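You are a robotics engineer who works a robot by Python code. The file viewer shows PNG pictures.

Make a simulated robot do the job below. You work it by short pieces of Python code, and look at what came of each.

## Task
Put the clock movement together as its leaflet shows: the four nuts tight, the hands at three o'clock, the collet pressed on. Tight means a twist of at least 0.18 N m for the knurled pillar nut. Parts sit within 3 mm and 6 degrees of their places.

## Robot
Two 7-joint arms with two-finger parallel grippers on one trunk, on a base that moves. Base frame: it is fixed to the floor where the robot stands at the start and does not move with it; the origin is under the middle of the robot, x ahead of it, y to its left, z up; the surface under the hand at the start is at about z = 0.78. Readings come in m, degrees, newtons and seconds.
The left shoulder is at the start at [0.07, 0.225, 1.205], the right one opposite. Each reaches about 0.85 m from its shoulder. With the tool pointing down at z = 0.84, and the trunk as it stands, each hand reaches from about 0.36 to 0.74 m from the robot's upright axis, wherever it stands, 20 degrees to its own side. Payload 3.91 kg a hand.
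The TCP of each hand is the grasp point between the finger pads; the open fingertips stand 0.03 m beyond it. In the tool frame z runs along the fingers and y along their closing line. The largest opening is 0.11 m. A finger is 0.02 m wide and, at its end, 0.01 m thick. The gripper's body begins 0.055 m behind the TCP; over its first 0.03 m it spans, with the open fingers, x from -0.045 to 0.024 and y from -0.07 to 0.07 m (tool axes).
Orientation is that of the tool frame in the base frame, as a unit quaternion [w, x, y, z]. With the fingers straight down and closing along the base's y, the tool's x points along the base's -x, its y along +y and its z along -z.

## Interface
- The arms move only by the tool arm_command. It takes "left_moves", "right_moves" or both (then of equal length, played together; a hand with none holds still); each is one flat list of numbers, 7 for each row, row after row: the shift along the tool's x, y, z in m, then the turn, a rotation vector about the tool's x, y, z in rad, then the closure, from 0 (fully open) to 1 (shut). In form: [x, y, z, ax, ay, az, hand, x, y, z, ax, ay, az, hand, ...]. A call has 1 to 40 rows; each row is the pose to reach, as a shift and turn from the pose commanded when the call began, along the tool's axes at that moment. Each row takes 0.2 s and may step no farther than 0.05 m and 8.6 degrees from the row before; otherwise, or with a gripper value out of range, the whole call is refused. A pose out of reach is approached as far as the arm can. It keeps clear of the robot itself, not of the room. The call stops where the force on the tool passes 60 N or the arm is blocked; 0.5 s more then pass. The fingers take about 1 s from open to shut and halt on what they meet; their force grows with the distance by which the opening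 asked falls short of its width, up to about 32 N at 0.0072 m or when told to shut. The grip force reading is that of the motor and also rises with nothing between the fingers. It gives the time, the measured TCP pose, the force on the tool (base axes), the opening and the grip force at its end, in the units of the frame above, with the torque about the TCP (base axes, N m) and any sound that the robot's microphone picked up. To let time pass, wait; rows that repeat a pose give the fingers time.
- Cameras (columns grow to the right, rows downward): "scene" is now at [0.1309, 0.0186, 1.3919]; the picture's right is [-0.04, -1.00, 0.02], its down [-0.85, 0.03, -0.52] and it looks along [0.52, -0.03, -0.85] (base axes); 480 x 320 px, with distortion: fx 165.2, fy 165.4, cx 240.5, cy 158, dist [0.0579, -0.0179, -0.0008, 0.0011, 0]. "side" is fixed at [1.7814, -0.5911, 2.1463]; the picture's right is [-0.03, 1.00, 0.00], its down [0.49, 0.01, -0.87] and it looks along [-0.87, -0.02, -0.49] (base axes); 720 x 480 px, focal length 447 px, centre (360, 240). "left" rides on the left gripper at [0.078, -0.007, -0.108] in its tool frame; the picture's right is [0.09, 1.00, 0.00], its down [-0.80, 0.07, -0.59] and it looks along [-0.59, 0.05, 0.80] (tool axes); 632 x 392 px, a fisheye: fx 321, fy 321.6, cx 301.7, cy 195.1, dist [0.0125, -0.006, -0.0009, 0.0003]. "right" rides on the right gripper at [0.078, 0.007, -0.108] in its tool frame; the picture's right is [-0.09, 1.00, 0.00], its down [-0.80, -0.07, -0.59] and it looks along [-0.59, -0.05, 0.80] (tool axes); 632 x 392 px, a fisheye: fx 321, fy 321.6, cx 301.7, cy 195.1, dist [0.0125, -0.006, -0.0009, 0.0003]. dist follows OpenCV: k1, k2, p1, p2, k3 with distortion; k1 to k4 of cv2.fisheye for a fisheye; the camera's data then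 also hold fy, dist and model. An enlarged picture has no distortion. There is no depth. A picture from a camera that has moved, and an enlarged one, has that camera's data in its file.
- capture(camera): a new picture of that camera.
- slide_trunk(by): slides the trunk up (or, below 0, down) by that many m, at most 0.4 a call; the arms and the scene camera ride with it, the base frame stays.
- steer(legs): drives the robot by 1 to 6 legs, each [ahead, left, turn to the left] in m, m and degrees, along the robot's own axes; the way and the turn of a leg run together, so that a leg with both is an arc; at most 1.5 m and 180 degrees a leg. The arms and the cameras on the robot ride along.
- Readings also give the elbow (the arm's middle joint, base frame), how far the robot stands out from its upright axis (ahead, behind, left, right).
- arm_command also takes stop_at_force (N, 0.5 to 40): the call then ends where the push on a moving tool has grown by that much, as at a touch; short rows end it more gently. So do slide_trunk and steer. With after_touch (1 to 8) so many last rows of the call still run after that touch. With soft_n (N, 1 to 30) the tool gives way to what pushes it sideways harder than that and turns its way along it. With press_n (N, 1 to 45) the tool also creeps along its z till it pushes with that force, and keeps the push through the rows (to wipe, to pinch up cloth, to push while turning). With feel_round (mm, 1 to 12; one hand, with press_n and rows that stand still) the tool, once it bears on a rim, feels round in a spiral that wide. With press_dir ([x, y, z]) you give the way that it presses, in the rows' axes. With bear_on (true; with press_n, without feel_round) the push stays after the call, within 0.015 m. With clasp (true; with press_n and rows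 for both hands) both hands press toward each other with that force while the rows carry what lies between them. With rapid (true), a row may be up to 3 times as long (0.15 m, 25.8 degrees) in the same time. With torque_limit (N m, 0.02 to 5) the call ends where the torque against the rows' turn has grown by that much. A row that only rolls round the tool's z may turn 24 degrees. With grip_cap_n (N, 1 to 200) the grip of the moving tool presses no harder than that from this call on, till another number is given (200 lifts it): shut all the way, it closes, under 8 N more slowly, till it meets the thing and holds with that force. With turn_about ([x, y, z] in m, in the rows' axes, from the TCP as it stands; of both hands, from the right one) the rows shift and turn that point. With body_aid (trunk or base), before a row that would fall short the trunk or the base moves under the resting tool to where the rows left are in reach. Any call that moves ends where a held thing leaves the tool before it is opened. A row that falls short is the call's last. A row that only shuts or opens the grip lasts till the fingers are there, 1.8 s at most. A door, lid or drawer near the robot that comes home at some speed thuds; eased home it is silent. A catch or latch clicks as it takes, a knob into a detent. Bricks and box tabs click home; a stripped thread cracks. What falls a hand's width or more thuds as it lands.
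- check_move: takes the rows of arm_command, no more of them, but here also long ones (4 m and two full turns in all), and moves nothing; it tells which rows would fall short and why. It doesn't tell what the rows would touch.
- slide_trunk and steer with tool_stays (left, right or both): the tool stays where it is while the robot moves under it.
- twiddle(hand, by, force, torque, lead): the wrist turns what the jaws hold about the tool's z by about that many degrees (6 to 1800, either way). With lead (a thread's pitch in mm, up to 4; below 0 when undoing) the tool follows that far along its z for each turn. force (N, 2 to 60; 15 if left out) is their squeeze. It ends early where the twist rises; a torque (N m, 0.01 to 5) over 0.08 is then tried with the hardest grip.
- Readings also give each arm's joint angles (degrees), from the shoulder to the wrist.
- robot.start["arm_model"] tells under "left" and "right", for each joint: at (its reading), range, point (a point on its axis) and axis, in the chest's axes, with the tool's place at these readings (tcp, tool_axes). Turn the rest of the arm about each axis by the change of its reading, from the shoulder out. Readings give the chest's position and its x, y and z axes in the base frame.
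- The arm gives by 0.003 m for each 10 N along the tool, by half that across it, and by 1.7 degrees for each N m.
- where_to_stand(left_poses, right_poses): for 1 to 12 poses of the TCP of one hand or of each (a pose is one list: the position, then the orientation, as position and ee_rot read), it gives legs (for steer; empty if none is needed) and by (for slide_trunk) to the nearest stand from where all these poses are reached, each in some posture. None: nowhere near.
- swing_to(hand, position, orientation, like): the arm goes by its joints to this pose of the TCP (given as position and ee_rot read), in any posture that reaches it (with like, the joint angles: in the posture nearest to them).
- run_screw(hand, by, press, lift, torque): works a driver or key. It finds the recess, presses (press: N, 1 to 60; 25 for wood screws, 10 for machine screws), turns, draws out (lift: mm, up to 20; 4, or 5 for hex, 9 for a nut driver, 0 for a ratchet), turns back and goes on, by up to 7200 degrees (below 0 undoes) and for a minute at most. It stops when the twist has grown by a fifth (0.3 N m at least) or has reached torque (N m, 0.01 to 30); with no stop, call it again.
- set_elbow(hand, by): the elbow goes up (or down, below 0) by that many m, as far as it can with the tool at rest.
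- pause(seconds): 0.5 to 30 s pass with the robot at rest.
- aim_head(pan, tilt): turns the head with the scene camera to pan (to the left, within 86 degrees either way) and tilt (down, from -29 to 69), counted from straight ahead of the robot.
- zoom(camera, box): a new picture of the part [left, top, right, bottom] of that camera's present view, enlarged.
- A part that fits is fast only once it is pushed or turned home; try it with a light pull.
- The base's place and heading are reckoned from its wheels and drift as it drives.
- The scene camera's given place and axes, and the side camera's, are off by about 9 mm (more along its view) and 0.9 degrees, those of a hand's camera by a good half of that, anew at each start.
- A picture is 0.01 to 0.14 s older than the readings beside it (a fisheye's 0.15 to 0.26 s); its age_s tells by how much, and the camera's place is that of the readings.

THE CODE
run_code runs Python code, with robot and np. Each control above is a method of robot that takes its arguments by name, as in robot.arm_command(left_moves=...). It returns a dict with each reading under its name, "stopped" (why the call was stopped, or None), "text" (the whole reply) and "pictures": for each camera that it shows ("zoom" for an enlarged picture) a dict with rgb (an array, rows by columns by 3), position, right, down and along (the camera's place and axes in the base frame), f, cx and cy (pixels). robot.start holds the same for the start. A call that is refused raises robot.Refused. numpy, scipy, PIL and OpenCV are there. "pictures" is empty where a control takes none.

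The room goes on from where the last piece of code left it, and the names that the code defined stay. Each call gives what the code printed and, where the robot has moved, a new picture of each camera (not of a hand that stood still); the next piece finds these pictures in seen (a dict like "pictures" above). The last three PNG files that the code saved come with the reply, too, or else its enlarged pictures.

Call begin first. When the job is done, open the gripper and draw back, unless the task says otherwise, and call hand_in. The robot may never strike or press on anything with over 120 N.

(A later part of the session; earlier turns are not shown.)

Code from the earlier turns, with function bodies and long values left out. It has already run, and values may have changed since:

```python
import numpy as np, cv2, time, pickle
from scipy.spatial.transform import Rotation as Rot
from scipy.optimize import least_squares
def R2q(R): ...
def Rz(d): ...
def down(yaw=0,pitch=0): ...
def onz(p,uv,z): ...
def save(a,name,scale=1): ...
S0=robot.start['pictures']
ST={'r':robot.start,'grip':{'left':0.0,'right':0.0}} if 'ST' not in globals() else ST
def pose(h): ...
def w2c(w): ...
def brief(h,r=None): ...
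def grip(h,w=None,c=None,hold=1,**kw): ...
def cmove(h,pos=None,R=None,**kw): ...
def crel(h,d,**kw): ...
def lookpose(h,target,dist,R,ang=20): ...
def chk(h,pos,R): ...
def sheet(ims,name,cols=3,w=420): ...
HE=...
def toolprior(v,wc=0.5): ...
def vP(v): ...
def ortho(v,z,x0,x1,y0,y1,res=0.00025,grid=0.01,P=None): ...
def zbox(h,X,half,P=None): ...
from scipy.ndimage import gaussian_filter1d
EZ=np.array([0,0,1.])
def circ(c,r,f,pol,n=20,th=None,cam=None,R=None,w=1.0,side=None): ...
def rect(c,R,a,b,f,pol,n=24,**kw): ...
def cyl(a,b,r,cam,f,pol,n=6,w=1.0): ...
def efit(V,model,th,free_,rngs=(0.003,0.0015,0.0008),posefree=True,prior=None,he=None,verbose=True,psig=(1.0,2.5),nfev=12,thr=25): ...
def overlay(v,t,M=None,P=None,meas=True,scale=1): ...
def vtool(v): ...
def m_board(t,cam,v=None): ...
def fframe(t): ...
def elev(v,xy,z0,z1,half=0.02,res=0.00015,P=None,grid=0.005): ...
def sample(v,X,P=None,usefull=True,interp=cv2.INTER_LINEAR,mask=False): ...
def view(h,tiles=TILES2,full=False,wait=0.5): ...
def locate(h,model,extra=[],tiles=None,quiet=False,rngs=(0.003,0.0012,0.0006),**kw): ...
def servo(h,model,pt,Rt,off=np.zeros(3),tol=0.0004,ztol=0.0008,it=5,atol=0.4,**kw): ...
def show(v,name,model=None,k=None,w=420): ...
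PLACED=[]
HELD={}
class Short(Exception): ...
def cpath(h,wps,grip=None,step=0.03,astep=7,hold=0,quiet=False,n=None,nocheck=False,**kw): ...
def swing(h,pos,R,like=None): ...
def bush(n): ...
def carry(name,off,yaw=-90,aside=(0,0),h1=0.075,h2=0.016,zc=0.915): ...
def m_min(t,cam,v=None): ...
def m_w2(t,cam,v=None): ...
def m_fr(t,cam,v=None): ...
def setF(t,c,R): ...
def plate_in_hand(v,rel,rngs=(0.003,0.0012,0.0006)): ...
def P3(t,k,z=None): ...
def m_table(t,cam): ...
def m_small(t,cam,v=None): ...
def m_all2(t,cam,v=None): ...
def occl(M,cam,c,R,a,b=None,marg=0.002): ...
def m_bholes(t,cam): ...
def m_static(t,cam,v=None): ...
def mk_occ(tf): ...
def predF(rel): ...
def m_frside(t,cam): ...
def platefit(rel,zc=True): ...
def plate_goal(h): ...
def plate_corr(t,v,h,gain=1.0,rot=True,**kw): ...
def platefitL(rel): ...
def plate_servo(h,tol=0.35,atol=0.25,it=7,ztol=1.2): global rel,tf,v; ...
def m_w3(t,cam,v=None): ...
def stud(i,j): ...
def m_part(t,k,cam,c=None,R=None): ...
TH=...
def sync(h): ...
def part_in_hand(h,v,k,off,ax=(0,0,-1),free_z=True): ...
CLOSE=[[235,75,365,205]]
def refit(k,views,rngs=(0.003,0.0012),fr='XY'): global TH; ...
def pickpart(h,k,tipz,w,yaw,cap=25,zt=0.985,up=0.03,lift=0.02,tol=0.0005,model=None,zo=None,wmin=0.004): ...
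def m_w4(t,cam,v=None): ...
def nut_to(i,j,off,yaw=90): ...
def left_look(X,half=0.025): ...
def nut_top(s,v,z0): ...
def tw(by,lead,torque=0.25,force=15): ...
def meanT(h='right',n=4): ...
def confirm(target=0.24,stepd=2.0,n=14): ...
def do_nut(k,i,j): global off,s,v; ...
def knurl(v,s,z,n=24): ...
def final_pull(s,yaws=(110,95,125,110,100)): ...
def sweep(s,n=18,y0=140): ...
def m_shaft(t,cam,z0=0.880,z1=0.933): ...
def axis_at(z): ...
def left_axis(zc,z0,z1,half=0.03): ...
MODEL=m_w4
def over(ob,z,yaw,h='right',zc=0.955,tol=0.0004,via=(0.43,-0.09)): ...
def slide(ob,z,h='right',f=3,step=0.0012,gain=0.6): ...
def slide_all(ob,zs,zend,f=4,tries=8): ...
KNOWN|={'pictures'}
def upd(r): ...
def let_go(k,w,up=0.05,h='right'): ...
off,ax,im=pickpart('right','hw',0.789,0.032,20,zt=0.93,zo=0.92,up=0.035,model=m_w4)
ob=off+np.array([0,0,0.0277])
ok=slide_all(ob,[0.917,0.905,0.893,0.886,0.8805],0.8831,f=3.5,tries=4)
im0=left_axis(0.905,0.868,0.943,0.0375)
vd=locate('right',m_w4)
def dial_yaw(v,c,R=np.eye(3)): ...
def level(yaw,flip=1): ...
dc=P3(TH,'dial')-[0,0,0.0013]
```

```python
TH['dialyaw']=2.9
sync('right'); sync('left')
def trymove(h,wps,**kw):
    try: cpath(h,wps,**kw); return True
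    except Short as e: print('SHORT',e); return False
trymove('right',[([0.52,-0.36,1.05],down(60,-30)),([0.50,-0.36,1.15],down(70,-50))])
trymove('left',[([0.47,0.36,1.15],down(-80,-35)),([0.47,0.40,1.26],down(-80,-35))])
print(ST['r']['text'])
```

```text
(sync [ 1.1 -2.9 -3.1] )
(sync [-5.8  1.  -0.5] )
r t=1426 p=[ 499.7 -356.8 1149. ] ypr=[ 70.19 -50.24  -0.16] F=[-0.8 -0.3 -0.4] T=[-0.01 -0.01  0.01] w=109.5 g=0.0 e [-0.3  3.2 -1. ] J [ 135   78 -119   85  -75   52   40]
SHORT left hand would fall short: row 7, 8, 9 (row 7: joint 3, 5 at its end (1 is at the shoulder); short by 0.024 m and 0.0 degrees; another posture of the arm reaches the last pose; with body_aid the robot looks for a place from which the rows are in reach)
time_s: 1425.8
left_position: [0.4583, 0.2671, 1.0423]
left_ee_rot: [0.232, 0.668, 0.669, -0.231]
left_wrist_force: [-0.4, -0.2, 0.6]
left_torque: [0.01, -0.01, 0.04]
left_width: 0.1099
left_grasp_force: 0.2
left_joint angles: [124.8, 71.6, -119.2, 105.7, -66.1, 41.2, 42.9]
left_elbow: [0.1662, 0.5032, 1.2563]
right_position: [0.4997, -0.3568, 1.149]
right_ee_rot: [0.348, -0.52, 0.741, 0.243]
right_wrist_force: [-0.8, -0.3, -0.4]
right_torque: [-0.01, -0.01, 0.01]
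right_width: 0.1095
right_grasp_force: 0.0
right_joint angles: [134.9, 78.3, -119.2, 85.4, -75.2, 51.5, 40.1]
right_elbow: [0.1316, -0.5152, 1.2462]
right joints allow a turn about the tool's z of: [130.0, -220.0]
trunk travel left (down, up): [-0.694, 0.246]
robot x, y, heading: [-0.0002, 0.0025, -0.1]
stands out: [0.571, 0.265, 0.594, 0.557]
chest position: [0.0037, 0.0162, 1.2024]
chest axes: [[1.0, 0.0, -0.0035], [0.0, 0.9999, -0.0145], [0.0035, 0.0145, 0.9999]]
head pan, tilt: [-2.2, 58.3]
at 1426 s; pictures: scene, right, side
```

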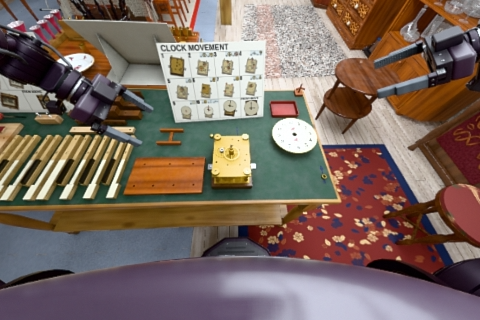

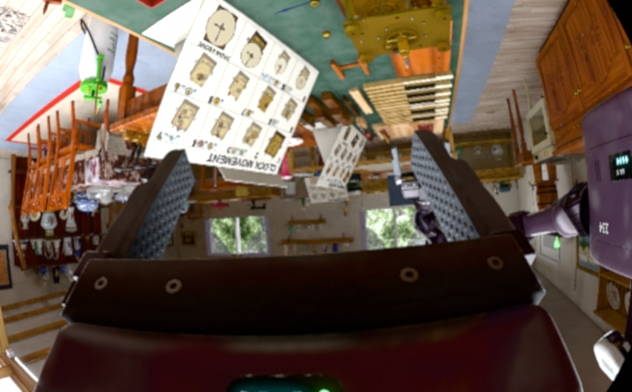

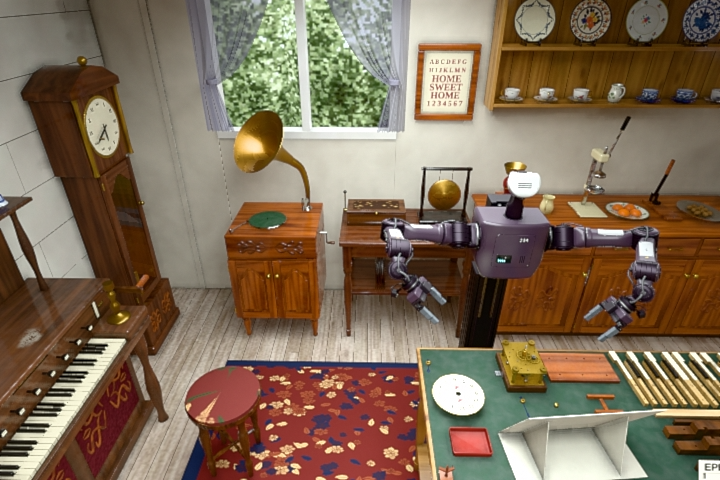

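```python
lib12=r'''
AM=robot.start['arm_model']
def fk(h,q,chest=None):
    m=AM[h]; R=np.eye(3); t=np.zeros(3); pts=[]
    for i in range(7):
        p=np.array(m['point'][i]); a=np.array(m['axis'][i]); pts.append(R@p+t)
        Ri=Rot.from_rotvec(a/np.linalg.norm(a)*np.radians(q[i]-m['at'][i])).as_matrix(); t=t+R@(p-Ri@p); R=R@Ri
    cp,cR=chest if chest is not None else (np.array(ST['r']['chest position']),np.array(ST['r']['chest axes']).T)
    return cp+cR@(R@np.array(m['tcp'])+t),cR@R@np.array(m['tool_axes']).T,cp+np.array(pts)@cR.T
def ik(h,p,R,q0,chest=None,wm=0.004):
    rg=np.array(AM[h]['range']); mid=rg.mean(1); hw=(rg[:,1]-rg[:,0])/2
    def res(q):
        a,b,_=fk(h,q,chest); return np.r_[(a-p)*10,Rot.from_matrix(b@R.T).as_rotvec()*2,wm*((q-mid)/hw)**5*10]
    s=least_squares(res,np.clip(q0,rg[:,0]+1,rg[:,1]-1),bounds=(rg[:,0],rg[:,1]),max_nfev=60)
    return s.x,np.linalg.norm(s.fun[:6]),np.min(hw-np.abs(s.x-mid))
'''
open('lib12.py','w').write(lib12); exec(lib12)
print(fk('right',ST['r']['right_joint angles'])[0],fk('left',ST['r']['left_joint angles'])[0])
c0=np.array(ST['r']['chest position']); cR0=np.array(ST['r']['chest axes']).T
for dy,dz in ((-0.2,-0.15),(-0.28,-0.1),(-0.28,-0.15),(-0.2,-0.2)):
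    ch=(c0+[0,dy,dz],cR0); print('stand',dy,dz)
    for flip in (1,-1):
        R=level(80,flip); u=R[:,2]; R2=level(77,flip); p2=np.array([0.457,0.0186,0.906])-R2[:,2]*0.095
        q=np.array([60,40,-40,70,0,70,flip*0.])
        best=None
        for q0 in ([60,40,-40,70,0,70,0],[80,60,-100,70,-30,70,90],[60,40,-60,70,30,70,-90],[40,40,0,70,70,60,90]):
            x=ik('right',dc-u*0.095,R,np.array(q0,float),ch)
            if x[1]<0.02 and (best is None or x[2]>best[2]): best=x
        if best is None: print('  none'); continue
        out=[]
        for p,Rr in ((dc-u*0.145,R),(dc-u*0.095+[0,0,0.16],R),(p2+[0,0,0.07],R2),(p2,R2)): x=ik('right',p,Rr,best[0],ch); out.append((round(x[1],3),round(x[2])))
        print('  flip',flip,np.round(best[0]),round(best[2]),out,'last',np.round(x[0]),'elbow',np.round(fk('right',best[0],ch)[2][3],2),np.round(fk('right',x[0],ch)[2][3],2))
    for pit,dist in ((-25,0.3),(-38,0.33)):
        R=down(-90,pit); pos=lookpose('left',(0.457,0.0,0.92),dist,R,ang=22); x=ik('left',pos,R,np.array(ST['r']['left_joint angles']),ch); print('  left',np.round(pos,3),np.round(x[0]),round(x[1],3),round(x[2]))
```

```text
[ 0.4946 -0.3759  1.1442] [0.4542 0.2495 1.0487]
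stand -0.2 -0.15
  flip 1 [ 41.  44. -42.  72. -52.  50. 119.] 32 [(np.float64(0.0), 32), (np.float64(0.0), 26), (np.float64(0.0), 28), (np.float64(0.0), 32)] last [ 17.  12. -29. 112. -49.  -7. 125.] elbow [ 0.23 -0.63  0.89] [ 0.17 -0.48  0.77]
  flip -1 [ 48.  51. -62.  77. -25.  56. -43.] 59 [(np.float64(0.0), 49), (np.float64(0.0), 54), (np.float64(0.0), 26), (np.float64(0.0), 30)] last [ 27.  26. -44. 114. -31.  -1. -45.] elbow [ 0.23 -0.65  0.92] [ 0.21 -0.54  0.81]
  left [0.464 0.103 1.06 ] [ 159.   46. -147.   88.  -81.   64.   29.] 0.003 0
  left [0.464 0.158 1.048] [ 156.   57. -147.   82.  -84.   66.   19.] 0.139 0
stand -0.28 -0.1
  flip 1 [ 38.  33. -43.  67. -50.  43. 114.] 34 [(np.float64(0.0), 34), (np.float64(0.0), 28), (np.float64(0.0), 28), (np.float64(0.0), 31)] last [ 21.   8. -45. 100. -33.  -5. 118.] elbow [ 0.24 -0.66  0.91] [ 0.19 -0.53  0.83]
  flip -1 [ 48.  41. -68.  73. -18.  50. -44.] 64 [(np.float64(0.0), 51), (np.float64(0.0), 54), (np.float64(0.0), 37), (np.float64(0.0), 43)] last [ 39.  20. -68. 101. -12.   0. -46.] elbow [ 0.25 -0.69  0.95] [ 0.26 -0.59  0.88]
  left [0.464 0.103 1.06 ] [ 155.   57. -147.   85.  -84.   53.   19.] 0.179 0
  left [0.464 0.158 1.048] [ 150.   64. -147.   75.  -84.   59.    8.] 0.382 0
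stand -0.28 -0.15
  flip 1 [ 38.  35. -37.  75. -51.  38. 119.] 33 [(np.float64(0.0), 32), (np.float64(0.0), 26), (np.float64(0.0), 26), (np.float64(0.0), 29)] last [ 24.   6. -42. 104. -37. -10. 123.] elbow [ 0.24 -0.67  0.86] [ 0.21 -0.53  0.78]
  flip -1 [ 48.  44. -62.  80. -23.  46. -42.] 61 [(np.float64(0.0), 53), (np.float64(0.0), 51), (np.float64(0.0), 34), (np.float64(0.0), 39)] last [ 45.  20. -67. 105. -13.  -4. -39.] elbow [ 0.24 -0.7   0.9 ] [ 0.28 -0.59  0.85]
  left [0.464 0.103 1.06 ] [ 160.   55. -147.   84.  -84.   55.   21.] 0.351 0
  left [0.464 0.158 1.048] [ 155.   63. -147.   75.  -84.   60.   13.] 0.543 0
stand -0.2 -0.2
  flip 1 [ 41.  46. -35.  78. -54.  47. 125.] 30 [(np.float64(0.0), 31), (np.float64(0.0), 24), (np.float64(0.001), 27), (np.float64(0.0), 29)] last [ 22.  10. -27. 115. -52. -11. 133.] elbow [ 0.22 -0.63  0.85] [ 0.2  -0.47  0.73]
  flip -1 [ 52.  55. -62.  83. -22.  54. -35.] 61 [(np.float64(0.0), 50), (np.float64(0.0), 53), (np.float64(0.0), 25), (np.float64(0.0), 27)] last [ 35.  27. -45. 117. -32.  -4. -36.] elbow [ 0.22 -0.66  0.89] [ 0.24 -0.55  0.78]
  left [0.464 0.103 1.06 ] [ 162.   42. -147.   84.  -84.   68.   27.] 0.131 0
  left [0.464 0.158 1.048] [ 161.   54. -147.   80.  -84.   69.   22.] 0.288 0
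at 1426 s; pictures: none, as the robot has not moved
```

```python
for dy,dz in ((-0.25,-0.08),(-0.30,-0.05),(-0.25,-0.12)):
    ch=(c0+[0,dy+0.018,dz],cR0); print('stand',dy,dz); flip=-1
    R=level(80,flip); u=R[:,2]; R2=level(77,flip); p2=np.array([0.457,0.0186,0.906])-R2[:,2]*0.095; q=np.array([48,41,-68,73,-18,50,-44.])
    for p,Rr in ((dc-u*0.145,R),(dc-u*0.095,R),(dc-u*0.095+[0,0,0.16],R),(p2+[0,0,0.07],R2),(p2,R2)):
        x=ik('right',p,Rr,q,ch); q=x[0]; print('   R',np.round(q),round(x[1],3),round(x[2]),np.round(fk('right',q,ch)[2][3],2))
    for yaw,pit,dist in ((-20,-25,0.3),(-50,-25,0.3),(-50,-40,0.3),(-75,-30,0.3),(-30,-10,0.3)):
        R=down(yaw,pit); pos=lookpose('left',(0.457,0.018,0.92),dist,R,ang=22); o=[]
        for q0 in (ST['r']['left_joint angles'],[70,30,-40,110,-40,70,60]):
            x=ik('left',pos,R,np.array(q0,float),ch); o.append(f'{np.round(x[0])} {x[1]:.3f} {x[2]:.0f}')
        print('  left',yaw,pit,np.round(pos,2),*o)
```

```text
stand -0.25 -0.08
   R [ 44.  46. -60.  65. -35.  61. -58.] 0.0 49 [ 0.23 -0.66  0.97]
   R [ 44.  41. -59.  66. -34.  55. -57.] 0.0 50 [ 0.24 -0.64  0.96]
   R [ 50.  52. -53.  87. -30.  47. -35.] 0.0 54 [ 0.23 -0.69  1.  ]
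   R [ 38.  26. -58. 111. -20.  -2. -41.] 0.0 33 [ 0.25 -0.58  0.91]
   R [ 31.  25. -60. 104. -18.   5. -50.] 0.0 40 [ 0.22 -0.57  0.89]
  left -20 -25 [0.36 0.06 1.06] [ 32. 121.  -0. 139. -63.  31. 127.] 0.002 5 [ 32. 121.  -0. 139. -63.  31. 127.] 0.002 5
  left -50 -25 [0.4  0.1  1.06] [ 22. 122.  -6. 122. -58.  42.  84.] 0.000 22 [ 22. 122.  -6. 122. -58.  42.  84.] 0.000 22
  left -50 -40 [0.38 0.13 1.03] [ 61. 118. -47. 126. -54.  39.  74.] 0.000 18 [ 61. 118. -47. 126. -54.  39.  74.] 0.000 18
  left -75 -30 [0.43 0.13 1.05] [ 164.   73. -147.   99.  -84.   44.   39.] 0.015 0 [  1. 123.   1. 104. -56.  56.  50.] 0.000 24
  left -30 -10 [0.41 0.06 1.08] [ 167.   57. -139.  117.  -84.   37.  108.] 0.003 0 [ -1. 133.  23. 119. -68.  44. 112.] 0.001 14
stand -0.3 -0.05
   R [ 42.  39. -60.  62. -34.  57. -61.] 0.0 50 [ 0.24 -0.69  0.98]
   R [ 43.  34. -60.  61. -33.  52. -60.] 0.0 51 [ 0.25 -0.66  0.97]
   R [ 48.  46. -54.  86. -29.  42. -39.] 0.0 55 [ 0.24 -0.71  1.01]
   R [ 42.  20. -68. 103. -12.  -2. -43.] 0.0 41 [ 0.27 -0.59  0.94]
   R [ 36.  18. -69.  95. -10.   6. -51.] 0.0 41 [ 0.24 -0.59  0.92]
  left -20 -25 [0.36 0.06 1.06] [ 42. 121. -20. 137. -62.  27. 114.] 0.001 7 [ 42. 121. -20. 137. -62.  27. 114.] 0.001 7
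  left -50 -25 [0.4  0.1  1.06] [ 25. 122. -17. 118. -57.  41.  74.] 0.000 25 [ 25. 122. -17. 118. -57.  41.  74.] 0.000 25
  left -50 -40 [0.38 0.13 1.03] [ 58. 119. -54. 119. -52.  41.  63.] 0.000 25 [ 58. 119. -54. 119. -52.  41.  63.] 0.000 25
  left -75 -30 [0.43 0.13 1.05] [ 158.   75. -147.   91.  -84.   42.   30.] 0.166 0 [ -1. 123.  -6.  98. -55.  57.  41.] 0.000 24
  left -30 -10 [0.41 0.06 1.08] [ 169.   62. -147.  116.  -84.   31.  101.] 0.095 0 [  3. 131.  11. 119. -66.  40. 104.] 0.000 16
stand -0.25 -0.12
   R [ 44.  50. -57.  72. -34.  58. -53.] 0.0 50 [ 0.22 -0.68  0.94]
   R [ 44.  45. -57.  73. -32.  52. -51.] 0.0 52 [ 0.23 -0.66  0.93]
   R [ 54.  54. -52.  90. -30.  46. -30.] 0.0 54 [ 0.23 -0.69  0.98]
   R [ 44.  27. -59. 114. -21.  -4. -34.] 0.0 30 [ 0.27 -0.58  0.89]
   R [ 34.  26. -58. 108. -20.   1. -46.] 0.0 36 [ 0.23 -0.57  0.85]
  left -20 -25 [0.36 0.06 1.06] [ 31. 125.   6. 135. -64.  38. 126.] 0.001 9 [ 31. 125.   6. 135. -64.  38. 126.] 0.001 9
  left -50 -25 [0.4  0.1  1.06] [ 21. 126.  -0. 119. -61.  48.  84.] 0.000 21 [ 21. 126.  -0. 119. -61.  48.  84.] 0.000 21
  left -50 -40 [0.38 0.13 1.03] [ 56. 119. -37. 124. -55.  45.  77.] 0.000 20 [ 56. 119. -37. 124. -55.  45.  77.] 0.000 20
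  left -75 -30 [0.43 0.13 1.05] [ 166.   68. -147.   96.  -84.   49.   40.] 0.105 0 [  2. 127.   4. 101. -59.  62.  50.] 0.000 20
  left -30 -10 [0.41 0.06 1.08] [ 170.   50. -141.  112.  -84.   44.  106.] 0.082 0 [  1. 137.  24. 115. -71.  50. 109.] 0.001 10
at 1426 s; pictures: none, as the robot has not moved
```

```python
ps=S0['side']; print('stool',onz(ps,(222,392),0.48),'round table',onz(S0['scene'],(365,78),0.6))
assert trymove('left',[([0.47,0.39,1.125],down(-75,-32))])
r=upd(robot.steer(legs=[[0.0,-0.27,0.0]])); print(r['stopped'],r['robot x, y, heading'])
r=upd(robot.slide_trunk(by=-0.06)); print(r['stopped'])
r=upd(robot.pause(seconds=1.0))
for h in('left','right'): ST['C'][h]=pose(h); print(brief(h))
def m_coarse2(t,cam,v=None):
    c,R=fframe(t); return np.vstack([rect(c,R,0.085,0.065,1,1,30),m_board(t,cam),m_table(t,cam),m_part(t,'dial',cam)[60:120]])
vl=view('left'); _=efit([vl],m_coarse2,TH,[],rngs=(0.010,0.005,0.002),psig=(8,12),nfev=25); _=efit([vl],m_w4,TH,[],rngs=(0.0015,0.0007),psig=(8,12))
p,R=vtool(vl); print((p-vl['tp'])*1e3,np.degrees(Rot.from_matrix(R@vl['tR'].T).as_rotvec()))
show(vl,'a.png',m_w4,k=[1],w=500)
```

```text
stool [[ 0.2935 -1.2845  0.48  ]] round table [[ 1.3134 -1.005   0.6   ]]
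l t=1428 p=[ 472.1  390.8 1124. ] ypr=[-75.1  -32.32   0.25] F=[ 0.5 -0.4  0.6] T=[0. 0. 0.] w=109.9 g=0.1 e [ 2.1  0.8 -1. ] J [ 152   70 -138   90  -83   45   35]
None [0.0044, -0.2763, 0.2]
None
l t=1433 p=[ 471.9  115.8 1065.4] ypr=[-74.93 -32.01   0.25] F=[ 0.2  0.1 -0.1] T=[-0.02 -0.03  0.02] w=109.9 g=0.0
r t=1433 p=[ 502.6 -632.4 1088.1] ypr=[ 70.22 -50.19   0.  ] F=[ 0.6 -0.5 -0.3] T=[ 0.03 -0.02 -0.01] w=109.5 g=0.0
 | inl ['126/137'] med 0.056
 | inl ['462/500'] med 0.066
[-0.393   1.6032  0.9779] [-0.1363 -0.0123 -0.1704]
at 1433 s; pictures: scene, right, left, side, a.png
```

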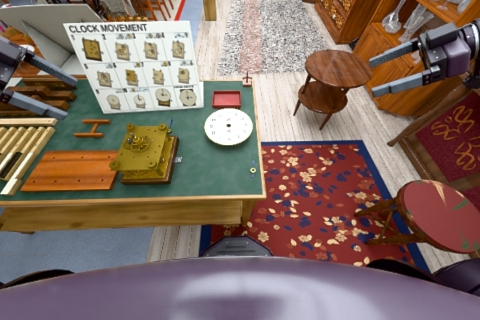

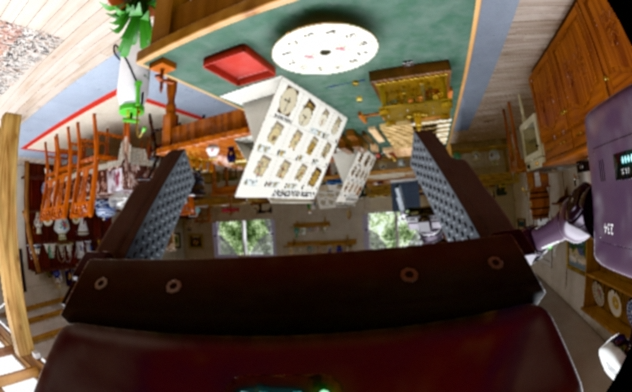

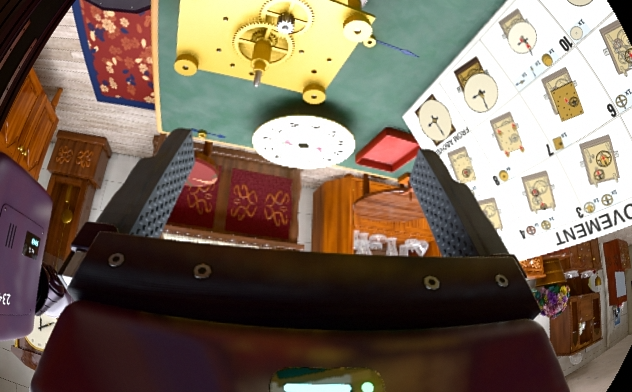

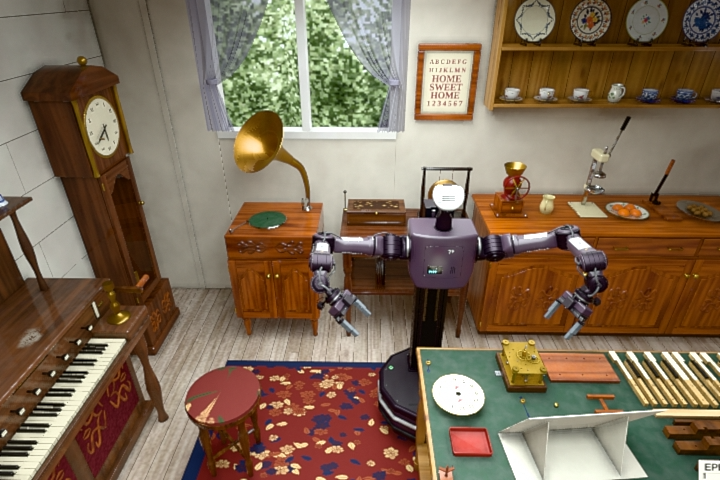

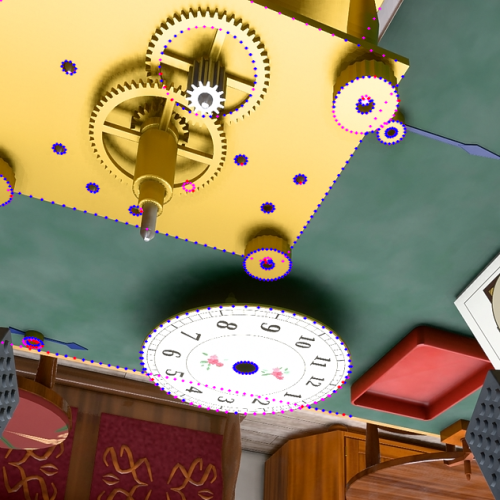

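```python
Rg=level(81,-1); u=Rg[:,2]; dc=P3(TH,'dial')-[0,0,0.0013]
swing('right',[0.52,-0.66,0.98],Rg,[48,55,-58,85,-32,55,-45])
print(chk('right',dc-u*0.2,Rg))
R=down(-68,-24); pos=lookpose('left',(0.457,0.018,0.90),0.35,R,ang=20); print(pos,chk('left',pos,R))
```

```text
r t=1437 p=[ 519.5 -661.   978.8] ypr=[171.    -0.08 -89.99] F=[-0.1  0.1  0. ] T=[ 0.01  0.04 -0.04] w=109.5 g=0.0 J [ 59  76 -77  70   0  88 -19] elbow [0.1522, -0.7821, 1.0961]
every row is in reach
[0.4156 0.1393 1.0848] left hand would fall short: row 1 (row 1: joint 3, 5 at its end (1 is at the shoulder); short by 0.05 m and 8.0 degrees; another posture of the arm reaches the last pose; with body_aid the robot looks for a place from which the rows are in reach)
at 1437 s; pictures: scene, right, side
```

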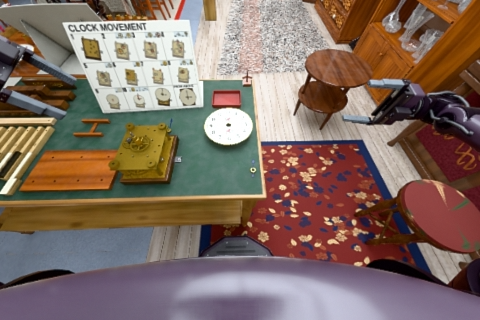

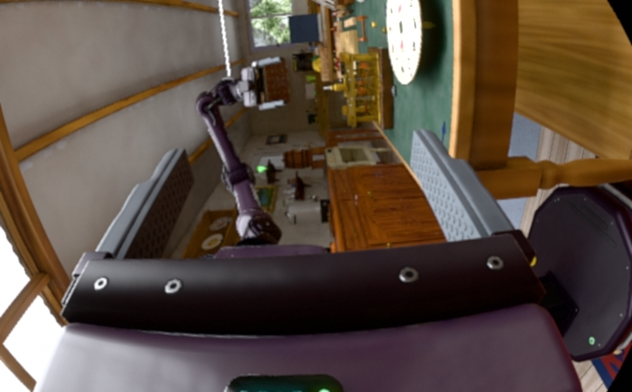

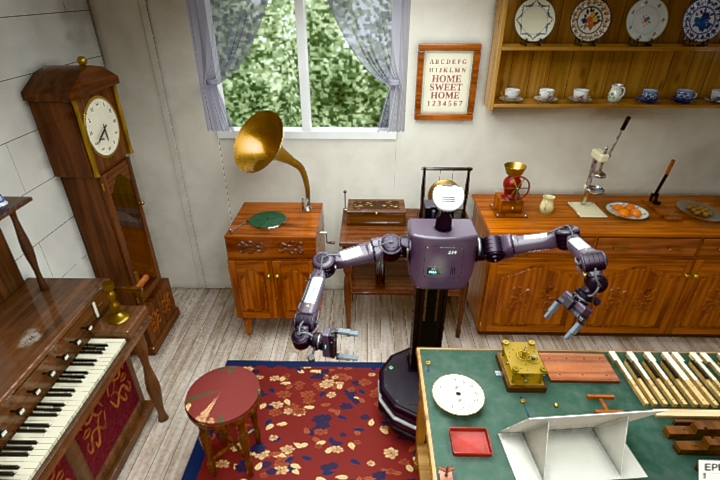

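```python
swing('left',pos,R,[5,125,0,108,-58,52,60])
vl=locate('left',m_w4)
cpath('right',[(dc-u*0.25+[0,0,0.03],Rg),(dc-u*0.185,Rg)],grip=w2c(0.022),step=0.015)
v=view('right',[[200,0,400,130],[220,60,380,200]],full=True)
sheet([np.rot90(t['rgb'],-1) for t in v['tiles']],'a.png',2,600)
```

```text
l t=1443 p=[ 415.9  139.1 1084.9] ypr=[-68.02 -23.88   0.1 ] F=[-0.2  0.3 -0.3] T=[-0.01  0.03  0.03] w=109.9 g=0.0 J [  8 130  -8 103 -59  57  50] elbow [0.0629, 0.1856, 1.3283]
  vis p=[ 415.59  141.87 1086.28] ypr=[-68.12 -23.88   0.05] inl 493/524 sd=[0.12 0.08 0.12] vs cmd [0.  2.6 1.4]
r t=1448 p=[ 563.6 -436.2  819.2] ypr=[170.91  -0.18 -90.23] F=[-1.   0.3  0.5] T=[0.01 0.03 0.  ] w=22.0 g=0.1 e [-0.3  0.   1.1] J [ 51  49 -85  67   5  65 -30]
at 1449 s; pictures: scene, right, left, side, a.png
```

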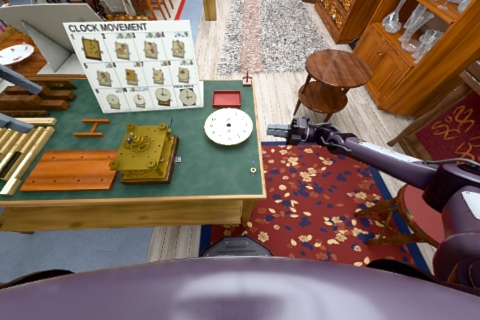

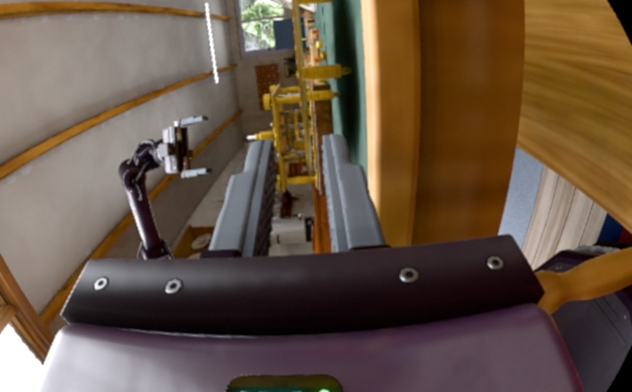

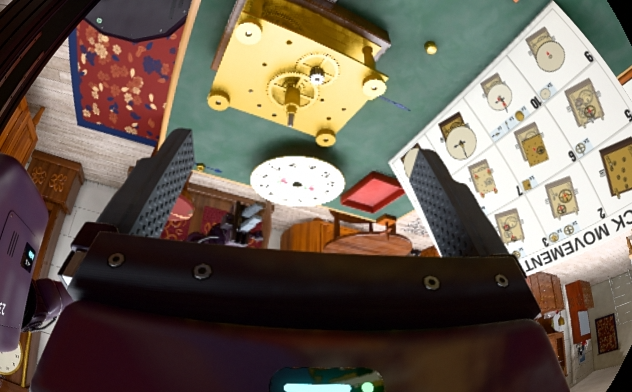

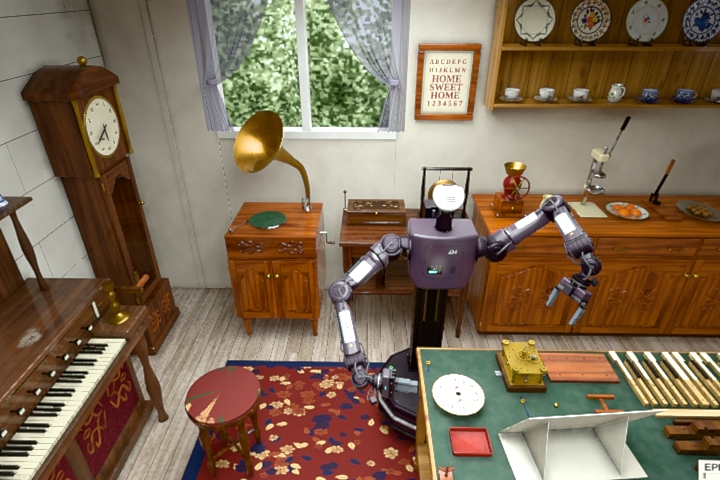

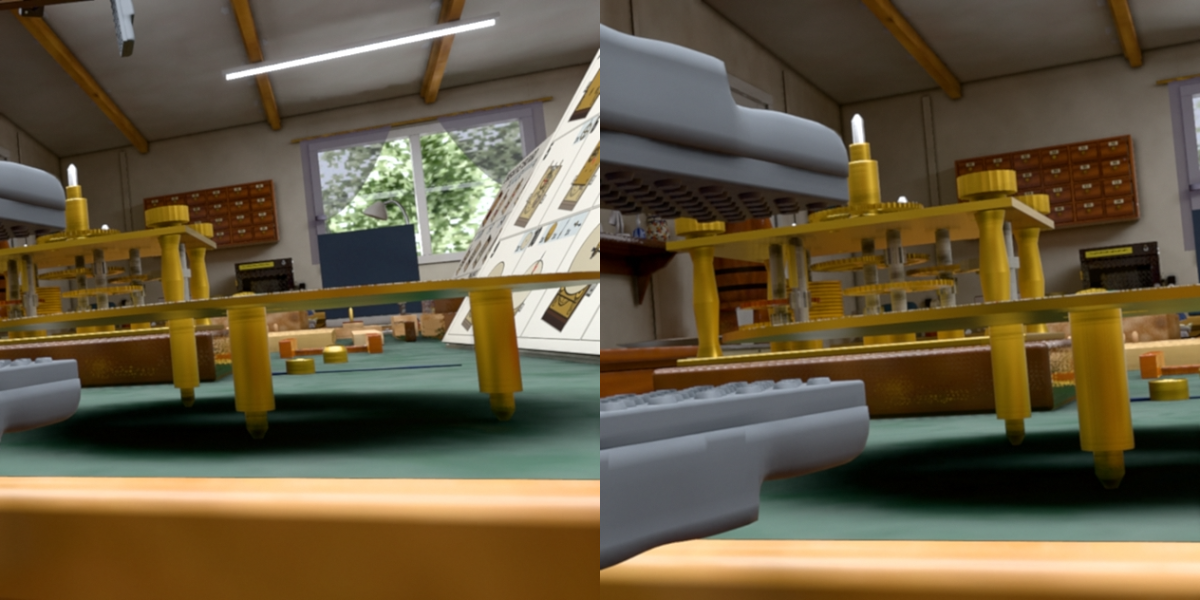

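```python
def dframe(t): return P3(t,'dial'),Rot.from_euler('xy',[t.get('dialrx',0),t.get('dialry',0)],degrees=True).as_matrix()@Rz(t['dialyaw'])
def feet(t):
    c,R=dframe(t); return [c+R@np.array([t['d%dx'%k],t['d%dy'%k],0])*1e-3 for k in range(3)]
def m_feet(t,cam):
    c,R=dframe(t); u=R[:,2]*1e-3; o=[]
    for q in feet(t):
        o+=[cyl(q-u*5,q-u*(t['footh']-2),t['footr']*1e-3,cam,4,0,8),circ(q-u*t['footh'],t['footr']*1e-3,4,0,16,R=R,cam=cam,side='near',w=0.7)]
    return np.vstack(o)
TH.update(footh=31,footr=5)
def m_sideview(t,cam):
    c,R=fframe(t); o=[rect(c,R,0.085,0.065,4,0,26,cam=cam,side='near'),rect(c-EZ*0.004,R,0.085,0.065,4,0,26,cam=cam,side='near')]
    for k in range(4):
        q=P3(t,'nut%d'%k,t['nutZ']); o+=[cyl(q-EZ*0.001,q-EZ*0.009,0.0125,cam,4,0,3),circ(q,0.0125,4,0,20,cam=cam,side='near',w=0.5)]
    o+=[cyl(axis_at(0.888),axis_at(0.908),0.0085,cam,4,0,5),cyl(axis_at(0.913),axis_at(0.920),0.0051,cam,4,0,3),cyl(axis_at(0.923),axis_at(0.933),0.003,cam,4,0,3)]
    return np.vstack(o)
t=efit([v],lambda t,cam,vv:np.vstack([m_feet(t,cam),m_sideview(t,cam)]),TH,['footr'],rngs=(0.003,0.0012),psig=(1.5,3))
p,R=vtool(v); print((p-v['tp'])*1e3,np.degrees(Rot.from_matrix(R@v['tR'].T).as_rotvec()))
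ims=[elev(v,q[:2],0.775,0.825,0.015,0.0001) for q in feet(TH)]
sheet(ims,'a.png',3,300)
r=cmove('right',dc-u*0.097+(v['cp']-p)*[1,1,0.5],Rg,step=0.004,stop_at_force=4)
```

```text
footr=4.95(0.08) | inl ['110/131'] med 0.130
[-2.3061  2.279   0.2257] [-0.0021  0.1603 -0.2629]
r t=1453 p=[ 580.6 -351.3  817. ] ypr=[170.91  -0.18 -90.23] F=[0.2 1.3 0.1] T=[ 0.02 -0.01 -0.01] w=22.0 g=0.0 e [ 0.2  0.2 -0.4] J [ 53  40 -86  66   4  57 -31]
at 1453 s; pictures: scene, right, side, a.png
```

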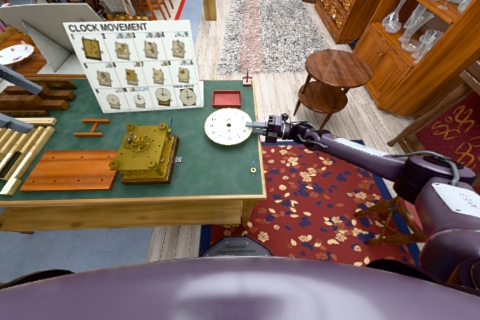

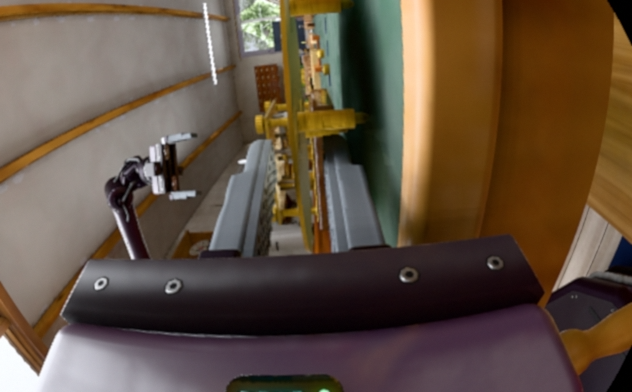

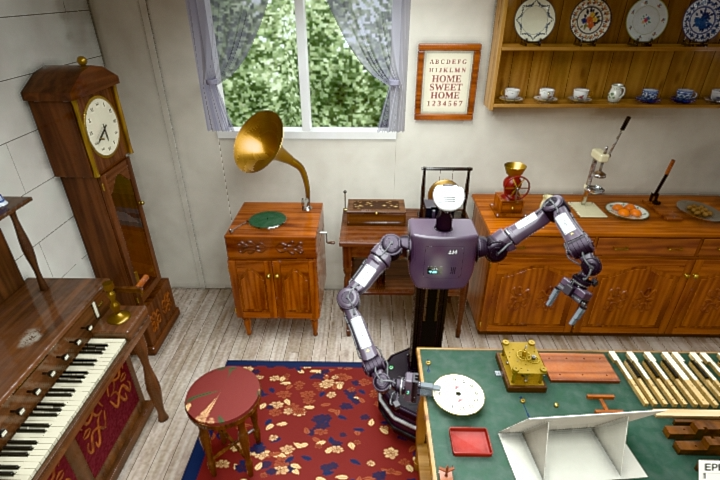

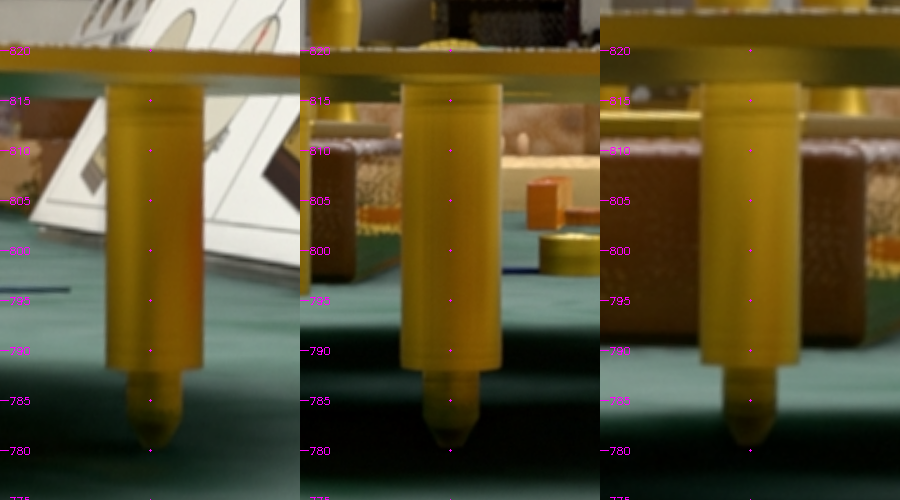

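```python
TH['footh']=30.8
def m_ticks(t,cam):
    c,R=dframe(t); o=[]
    return o
def m_dial(t,cam,v):
    c,R=dframe(t)
    if v['cam']=='left': return np.vstack([m_part(t,'dial',cam,c,R)])
    return np.vstack([m_feet(t,cam),circ(c,0.095,4,0,90,R=R,cam=cam,side='near',w=0.5)])
def setD(t,c,R):
    t=dict(t); e=Rot.from_matrix(R).as_euler('zxy',degrees=True); t.update(dialX=c[0]*1e3,dialY=c[1]*1e3,dialZ=c[2]*1e3,dialyaw=e[0],dialrx=e[1],dialry=e[2]); return t
def m_nodial(t,cam):
    old=dict(HELD); HELD['x']='dial'; M=m_w4(t,cam); HELD.pop('x'); return M
RT=[[200,0,400,130],[220,60,380,200]]
def dialfit(rel,first=False):
    upd(robot.pause(seconds=0.5)); vr=view('right',RT,wait=0); p,R=toolprior(vr)
    t=dict(TH) if first else setD(TH,p+DOFF+R@rel[0],R@rel[1]); c,Rd=dframe(t)
    stat=lambda tt,cam,vv=None: occl(m_nodial(tt,cam),cam,c,Rd,0.097)
    vl=locate('left',stat,extra=[zbox('left',c,0.10,vP(ST['vleft']))],quiet=True,wait=0,rngs=(0.002,0.0008))
    t=efit([dict(vl)],lambda tt,cam,vv:m_dial(tt,cam,vv),t,['dialX','dialY','dialZ','dialrx','dialry'],rngs=(0.004,0.0012),posefree=False,verbose=False,prior=dict(dialZ=1.0,dialrx=0.7,dialry=0.7))
    c,Rd=dframe(t); y60,_,amp,ng=dial_yaw(vl,c,Rd); y60=(y60+3)%6-3; t['dialyaw']+=y60; ytick=t['dialyaw']; c,Rd=dframe(t)
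    if not first:
        Rt_=Rd@rel[1].T; pt_=c-Rt_@rel[0]; vr['P']=(pt_+Rt_@HE['right'][0],Rt_@HE['right'][1])
    cache={}
    def mm(tt,cam,vv):
        k=cam.tobytes()
        if k not in cache: cache[k]=stat(TH,cam) if vv['cam']=='left' else m_sideview(TH,cam)
        return np.vstack([cache[k],m_dial(tt,cam,vv)])
    t=efit([vl,vr],mm,t,['dialX','dialY','dialZ','dialrx','dialry','dialyaw'],rngs=(0.0025 if first else 0.0015,0.0007),verbose=False,psig=(2,3),prior=dict(dialyaw=(ytick,0.1)))
    c,Rd=dframe(t); p,R=vtool(vr); vr['p'],vr['R']=p,R; rel2=(R.T@(c-p),R.T@Rd); cf,_=fframe(TH)
    print(f"  DIAL d={np.round((c-cf-EZ*0.0308)*1e3,2)} dyaw,rx,ry={np.round([t['dialyaw']-TH['fyaw'],t['dialrx'],t['dialry']],2)} tick {ytick-TH['fyaw']:.2f}({amp}) sd={np.round(t['_sd'][:6],2)} inl {vl['nin']}/{vl['nall']} {vr['nin']}/{vr['nall']} hand {np.round(rel2[0]*1e3,1)} F={ST['r']['right_mean force']} T={ST['r']['right_torque']}")
    DOFF[:]=p-toolprior(vr)[0]
    return rel2,t,vl,vr
DOFF=np.zeros(3)
drel,td,vl,vr=dialfit(None,True)
grip('right',c=1.0,grip_cap_n=200,hold=4); HELD['right']='dial'
crel('right',[0,0,0.004],step=0.001); drel,td,vl,vr=dialfit(drel)
crel('right',[0,0,0.008],step=0.002); drel,td,vl,vr=dialfit(drel)
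sheet([overlay(vl,vl['tiles'][3]),np.rot90(overlay(vr,vr['tiles'][0]),-1),np.rot90(overlay(vr,vr['tiles'][1]),-1)],'a.png',3,480)
```

```text
Traceback (most recent call last):
  File "code88", line 35, in <module>
    drel,td,vl,vr=dialfit(None,True)
                  ~~~~~~~^^^^^^^^^^^
  File "code88", line 20, in dialfit
    t=efit([dict(vl)],lambda tt,cam,vv:m_dial(tt,cam,vv),t,['dialX','dialY','dialZ','dialrx','dialry'],rngs=(0.004,0.0012),posefree=False,verbose=False,prior=dict(dialZ=1.0,dialrx=0.7,dialry=0.7))
KeyError: 'dialrx'
at 1454 s; pictures: scene, side, 2805_zoom.png, 2806_zoom.png, 2807_zoom.png
```

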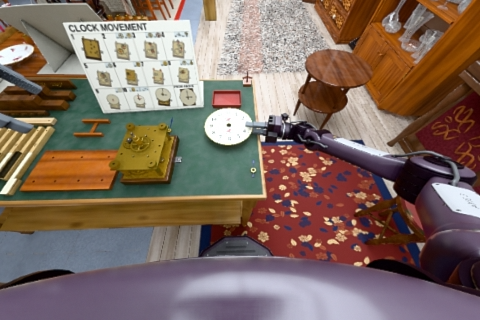

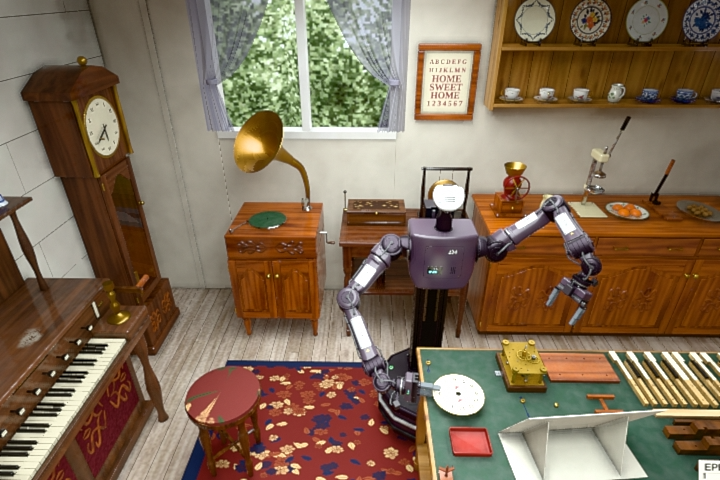

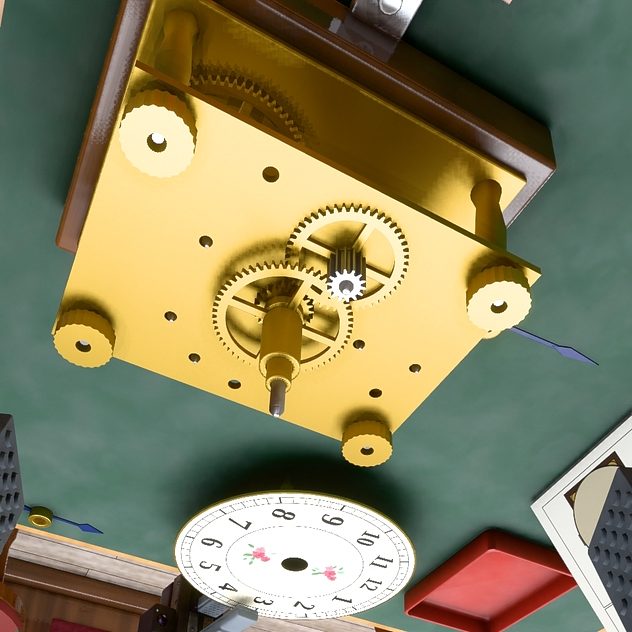

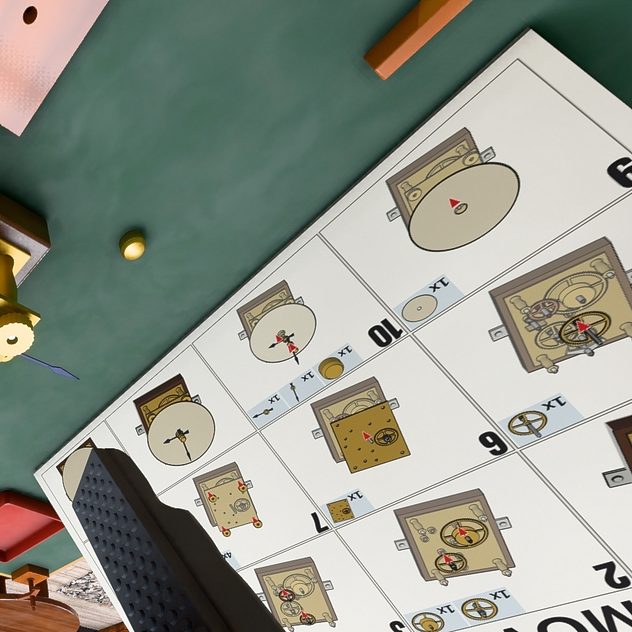

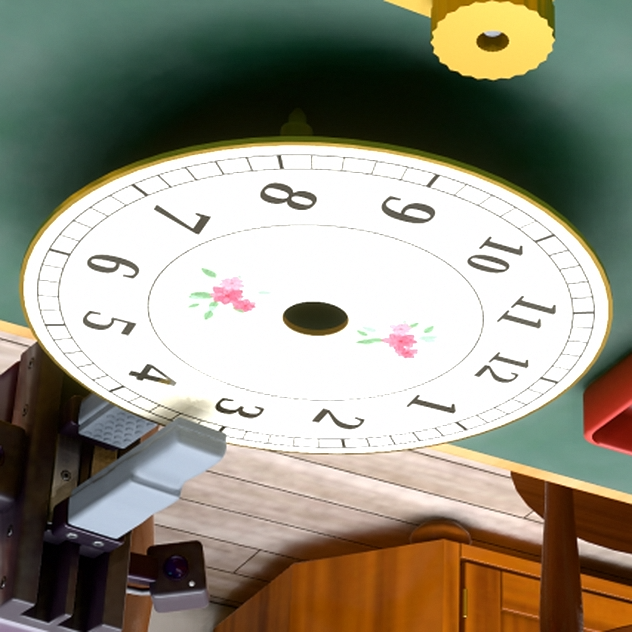

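```python
TH.update(dialrx=0,dialry=0); save(np.zeros((8,8,3),np.uint8),'a.png')
drel,td,vl,vr=dialfit(None,True)
grip('right',c=1.0,grip_cap_n=200,hold=4); HELD['right']='dial'
crel('right',[0,0,0.004],step=0.001); drel,td,vl,vr=dialfit(drel)
crel('right',[0,0,0.008],step=0.002); drel,td,vl,vr=dialfit(drel)
sheet([overlay(vl,vl['tiles'][3]),np.rot90(overlay(vr,vr['tiles'][0]),-1),np.rot90(overlay(vr,vr['tiles'][1]),-1)],'a.png',3,480)
```

```text
DIAL d=[ 136.57 -272.62  -86.96] dyaw,rx,ry=[ 3.2  -0.02  0.06] tick 3.16(24074) sd=[0.16 0.3  0.2  0.06 0.05 0.07] inl 519/564 91/105 hand [-1.2 -1.4 98.5] F=[-0.28, 0.5, -0.11] T=[0.03, -0.01, -0.03]
r t=1456 p=[ 580.1 -351.1  817.5] ypr=[170.83   0.07 -90.09] F=[-1.1 -0.7  1.9] T=[ 0.01 -0.01  0.04] w=1.8 g=32.2
r t=1457 p=[ 580.1 -352.4  821. ] ypr=[170.84  -0.04 -89.51] F=[ 0.5 -0.5 -3.2] T=[-0.29  0.08  0.01] w=1.8 g=31.6 e [-0.3 -0.9 -0.4] J [ 54  41 -86  67   4  56 -31]
  DIAL d=[ 136.94 -272.47  -84.68] dyaw,rx,ry=[ 3.17 -0.74  0.2 ] tick 3.14(14692) sd=[0.16 0.29 0.2  0.06 0.05 0.07] inl 521/571 105/124 hand [ 0.  -1.4 96.2] F=[-0.08, 0.15, -3.45] T=[-0.35, 0.06, -0.03]
r t=1459 p=[ 580.1 -352.   829.8] ypr=[170.92  -0.16 -89.99] F=[ 0.3  0.7 -3.8] T=[-0.31  0.03  0.03] w=1.8 g=31.9 e [-0.3 -0.5  0.4] J [ 54  42 -86  69   3  55 -31]
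  DIAL d=[ 137.81 -272.2   -76.04] dyaw,rx,ry=[ 3.13 -0.27  0.29] tick 3.11(24014) sd=[0.17 0.31 0.21 0.06 0.05 0.07] inl 505/552 104/119 hand [-0.1 -1.4 96.4] F=[-0.27, 0.12, -2.98] T=[-0.33, 0.04, 0.0]
at 1459 s; pictures: scene, right, side, a.png
```

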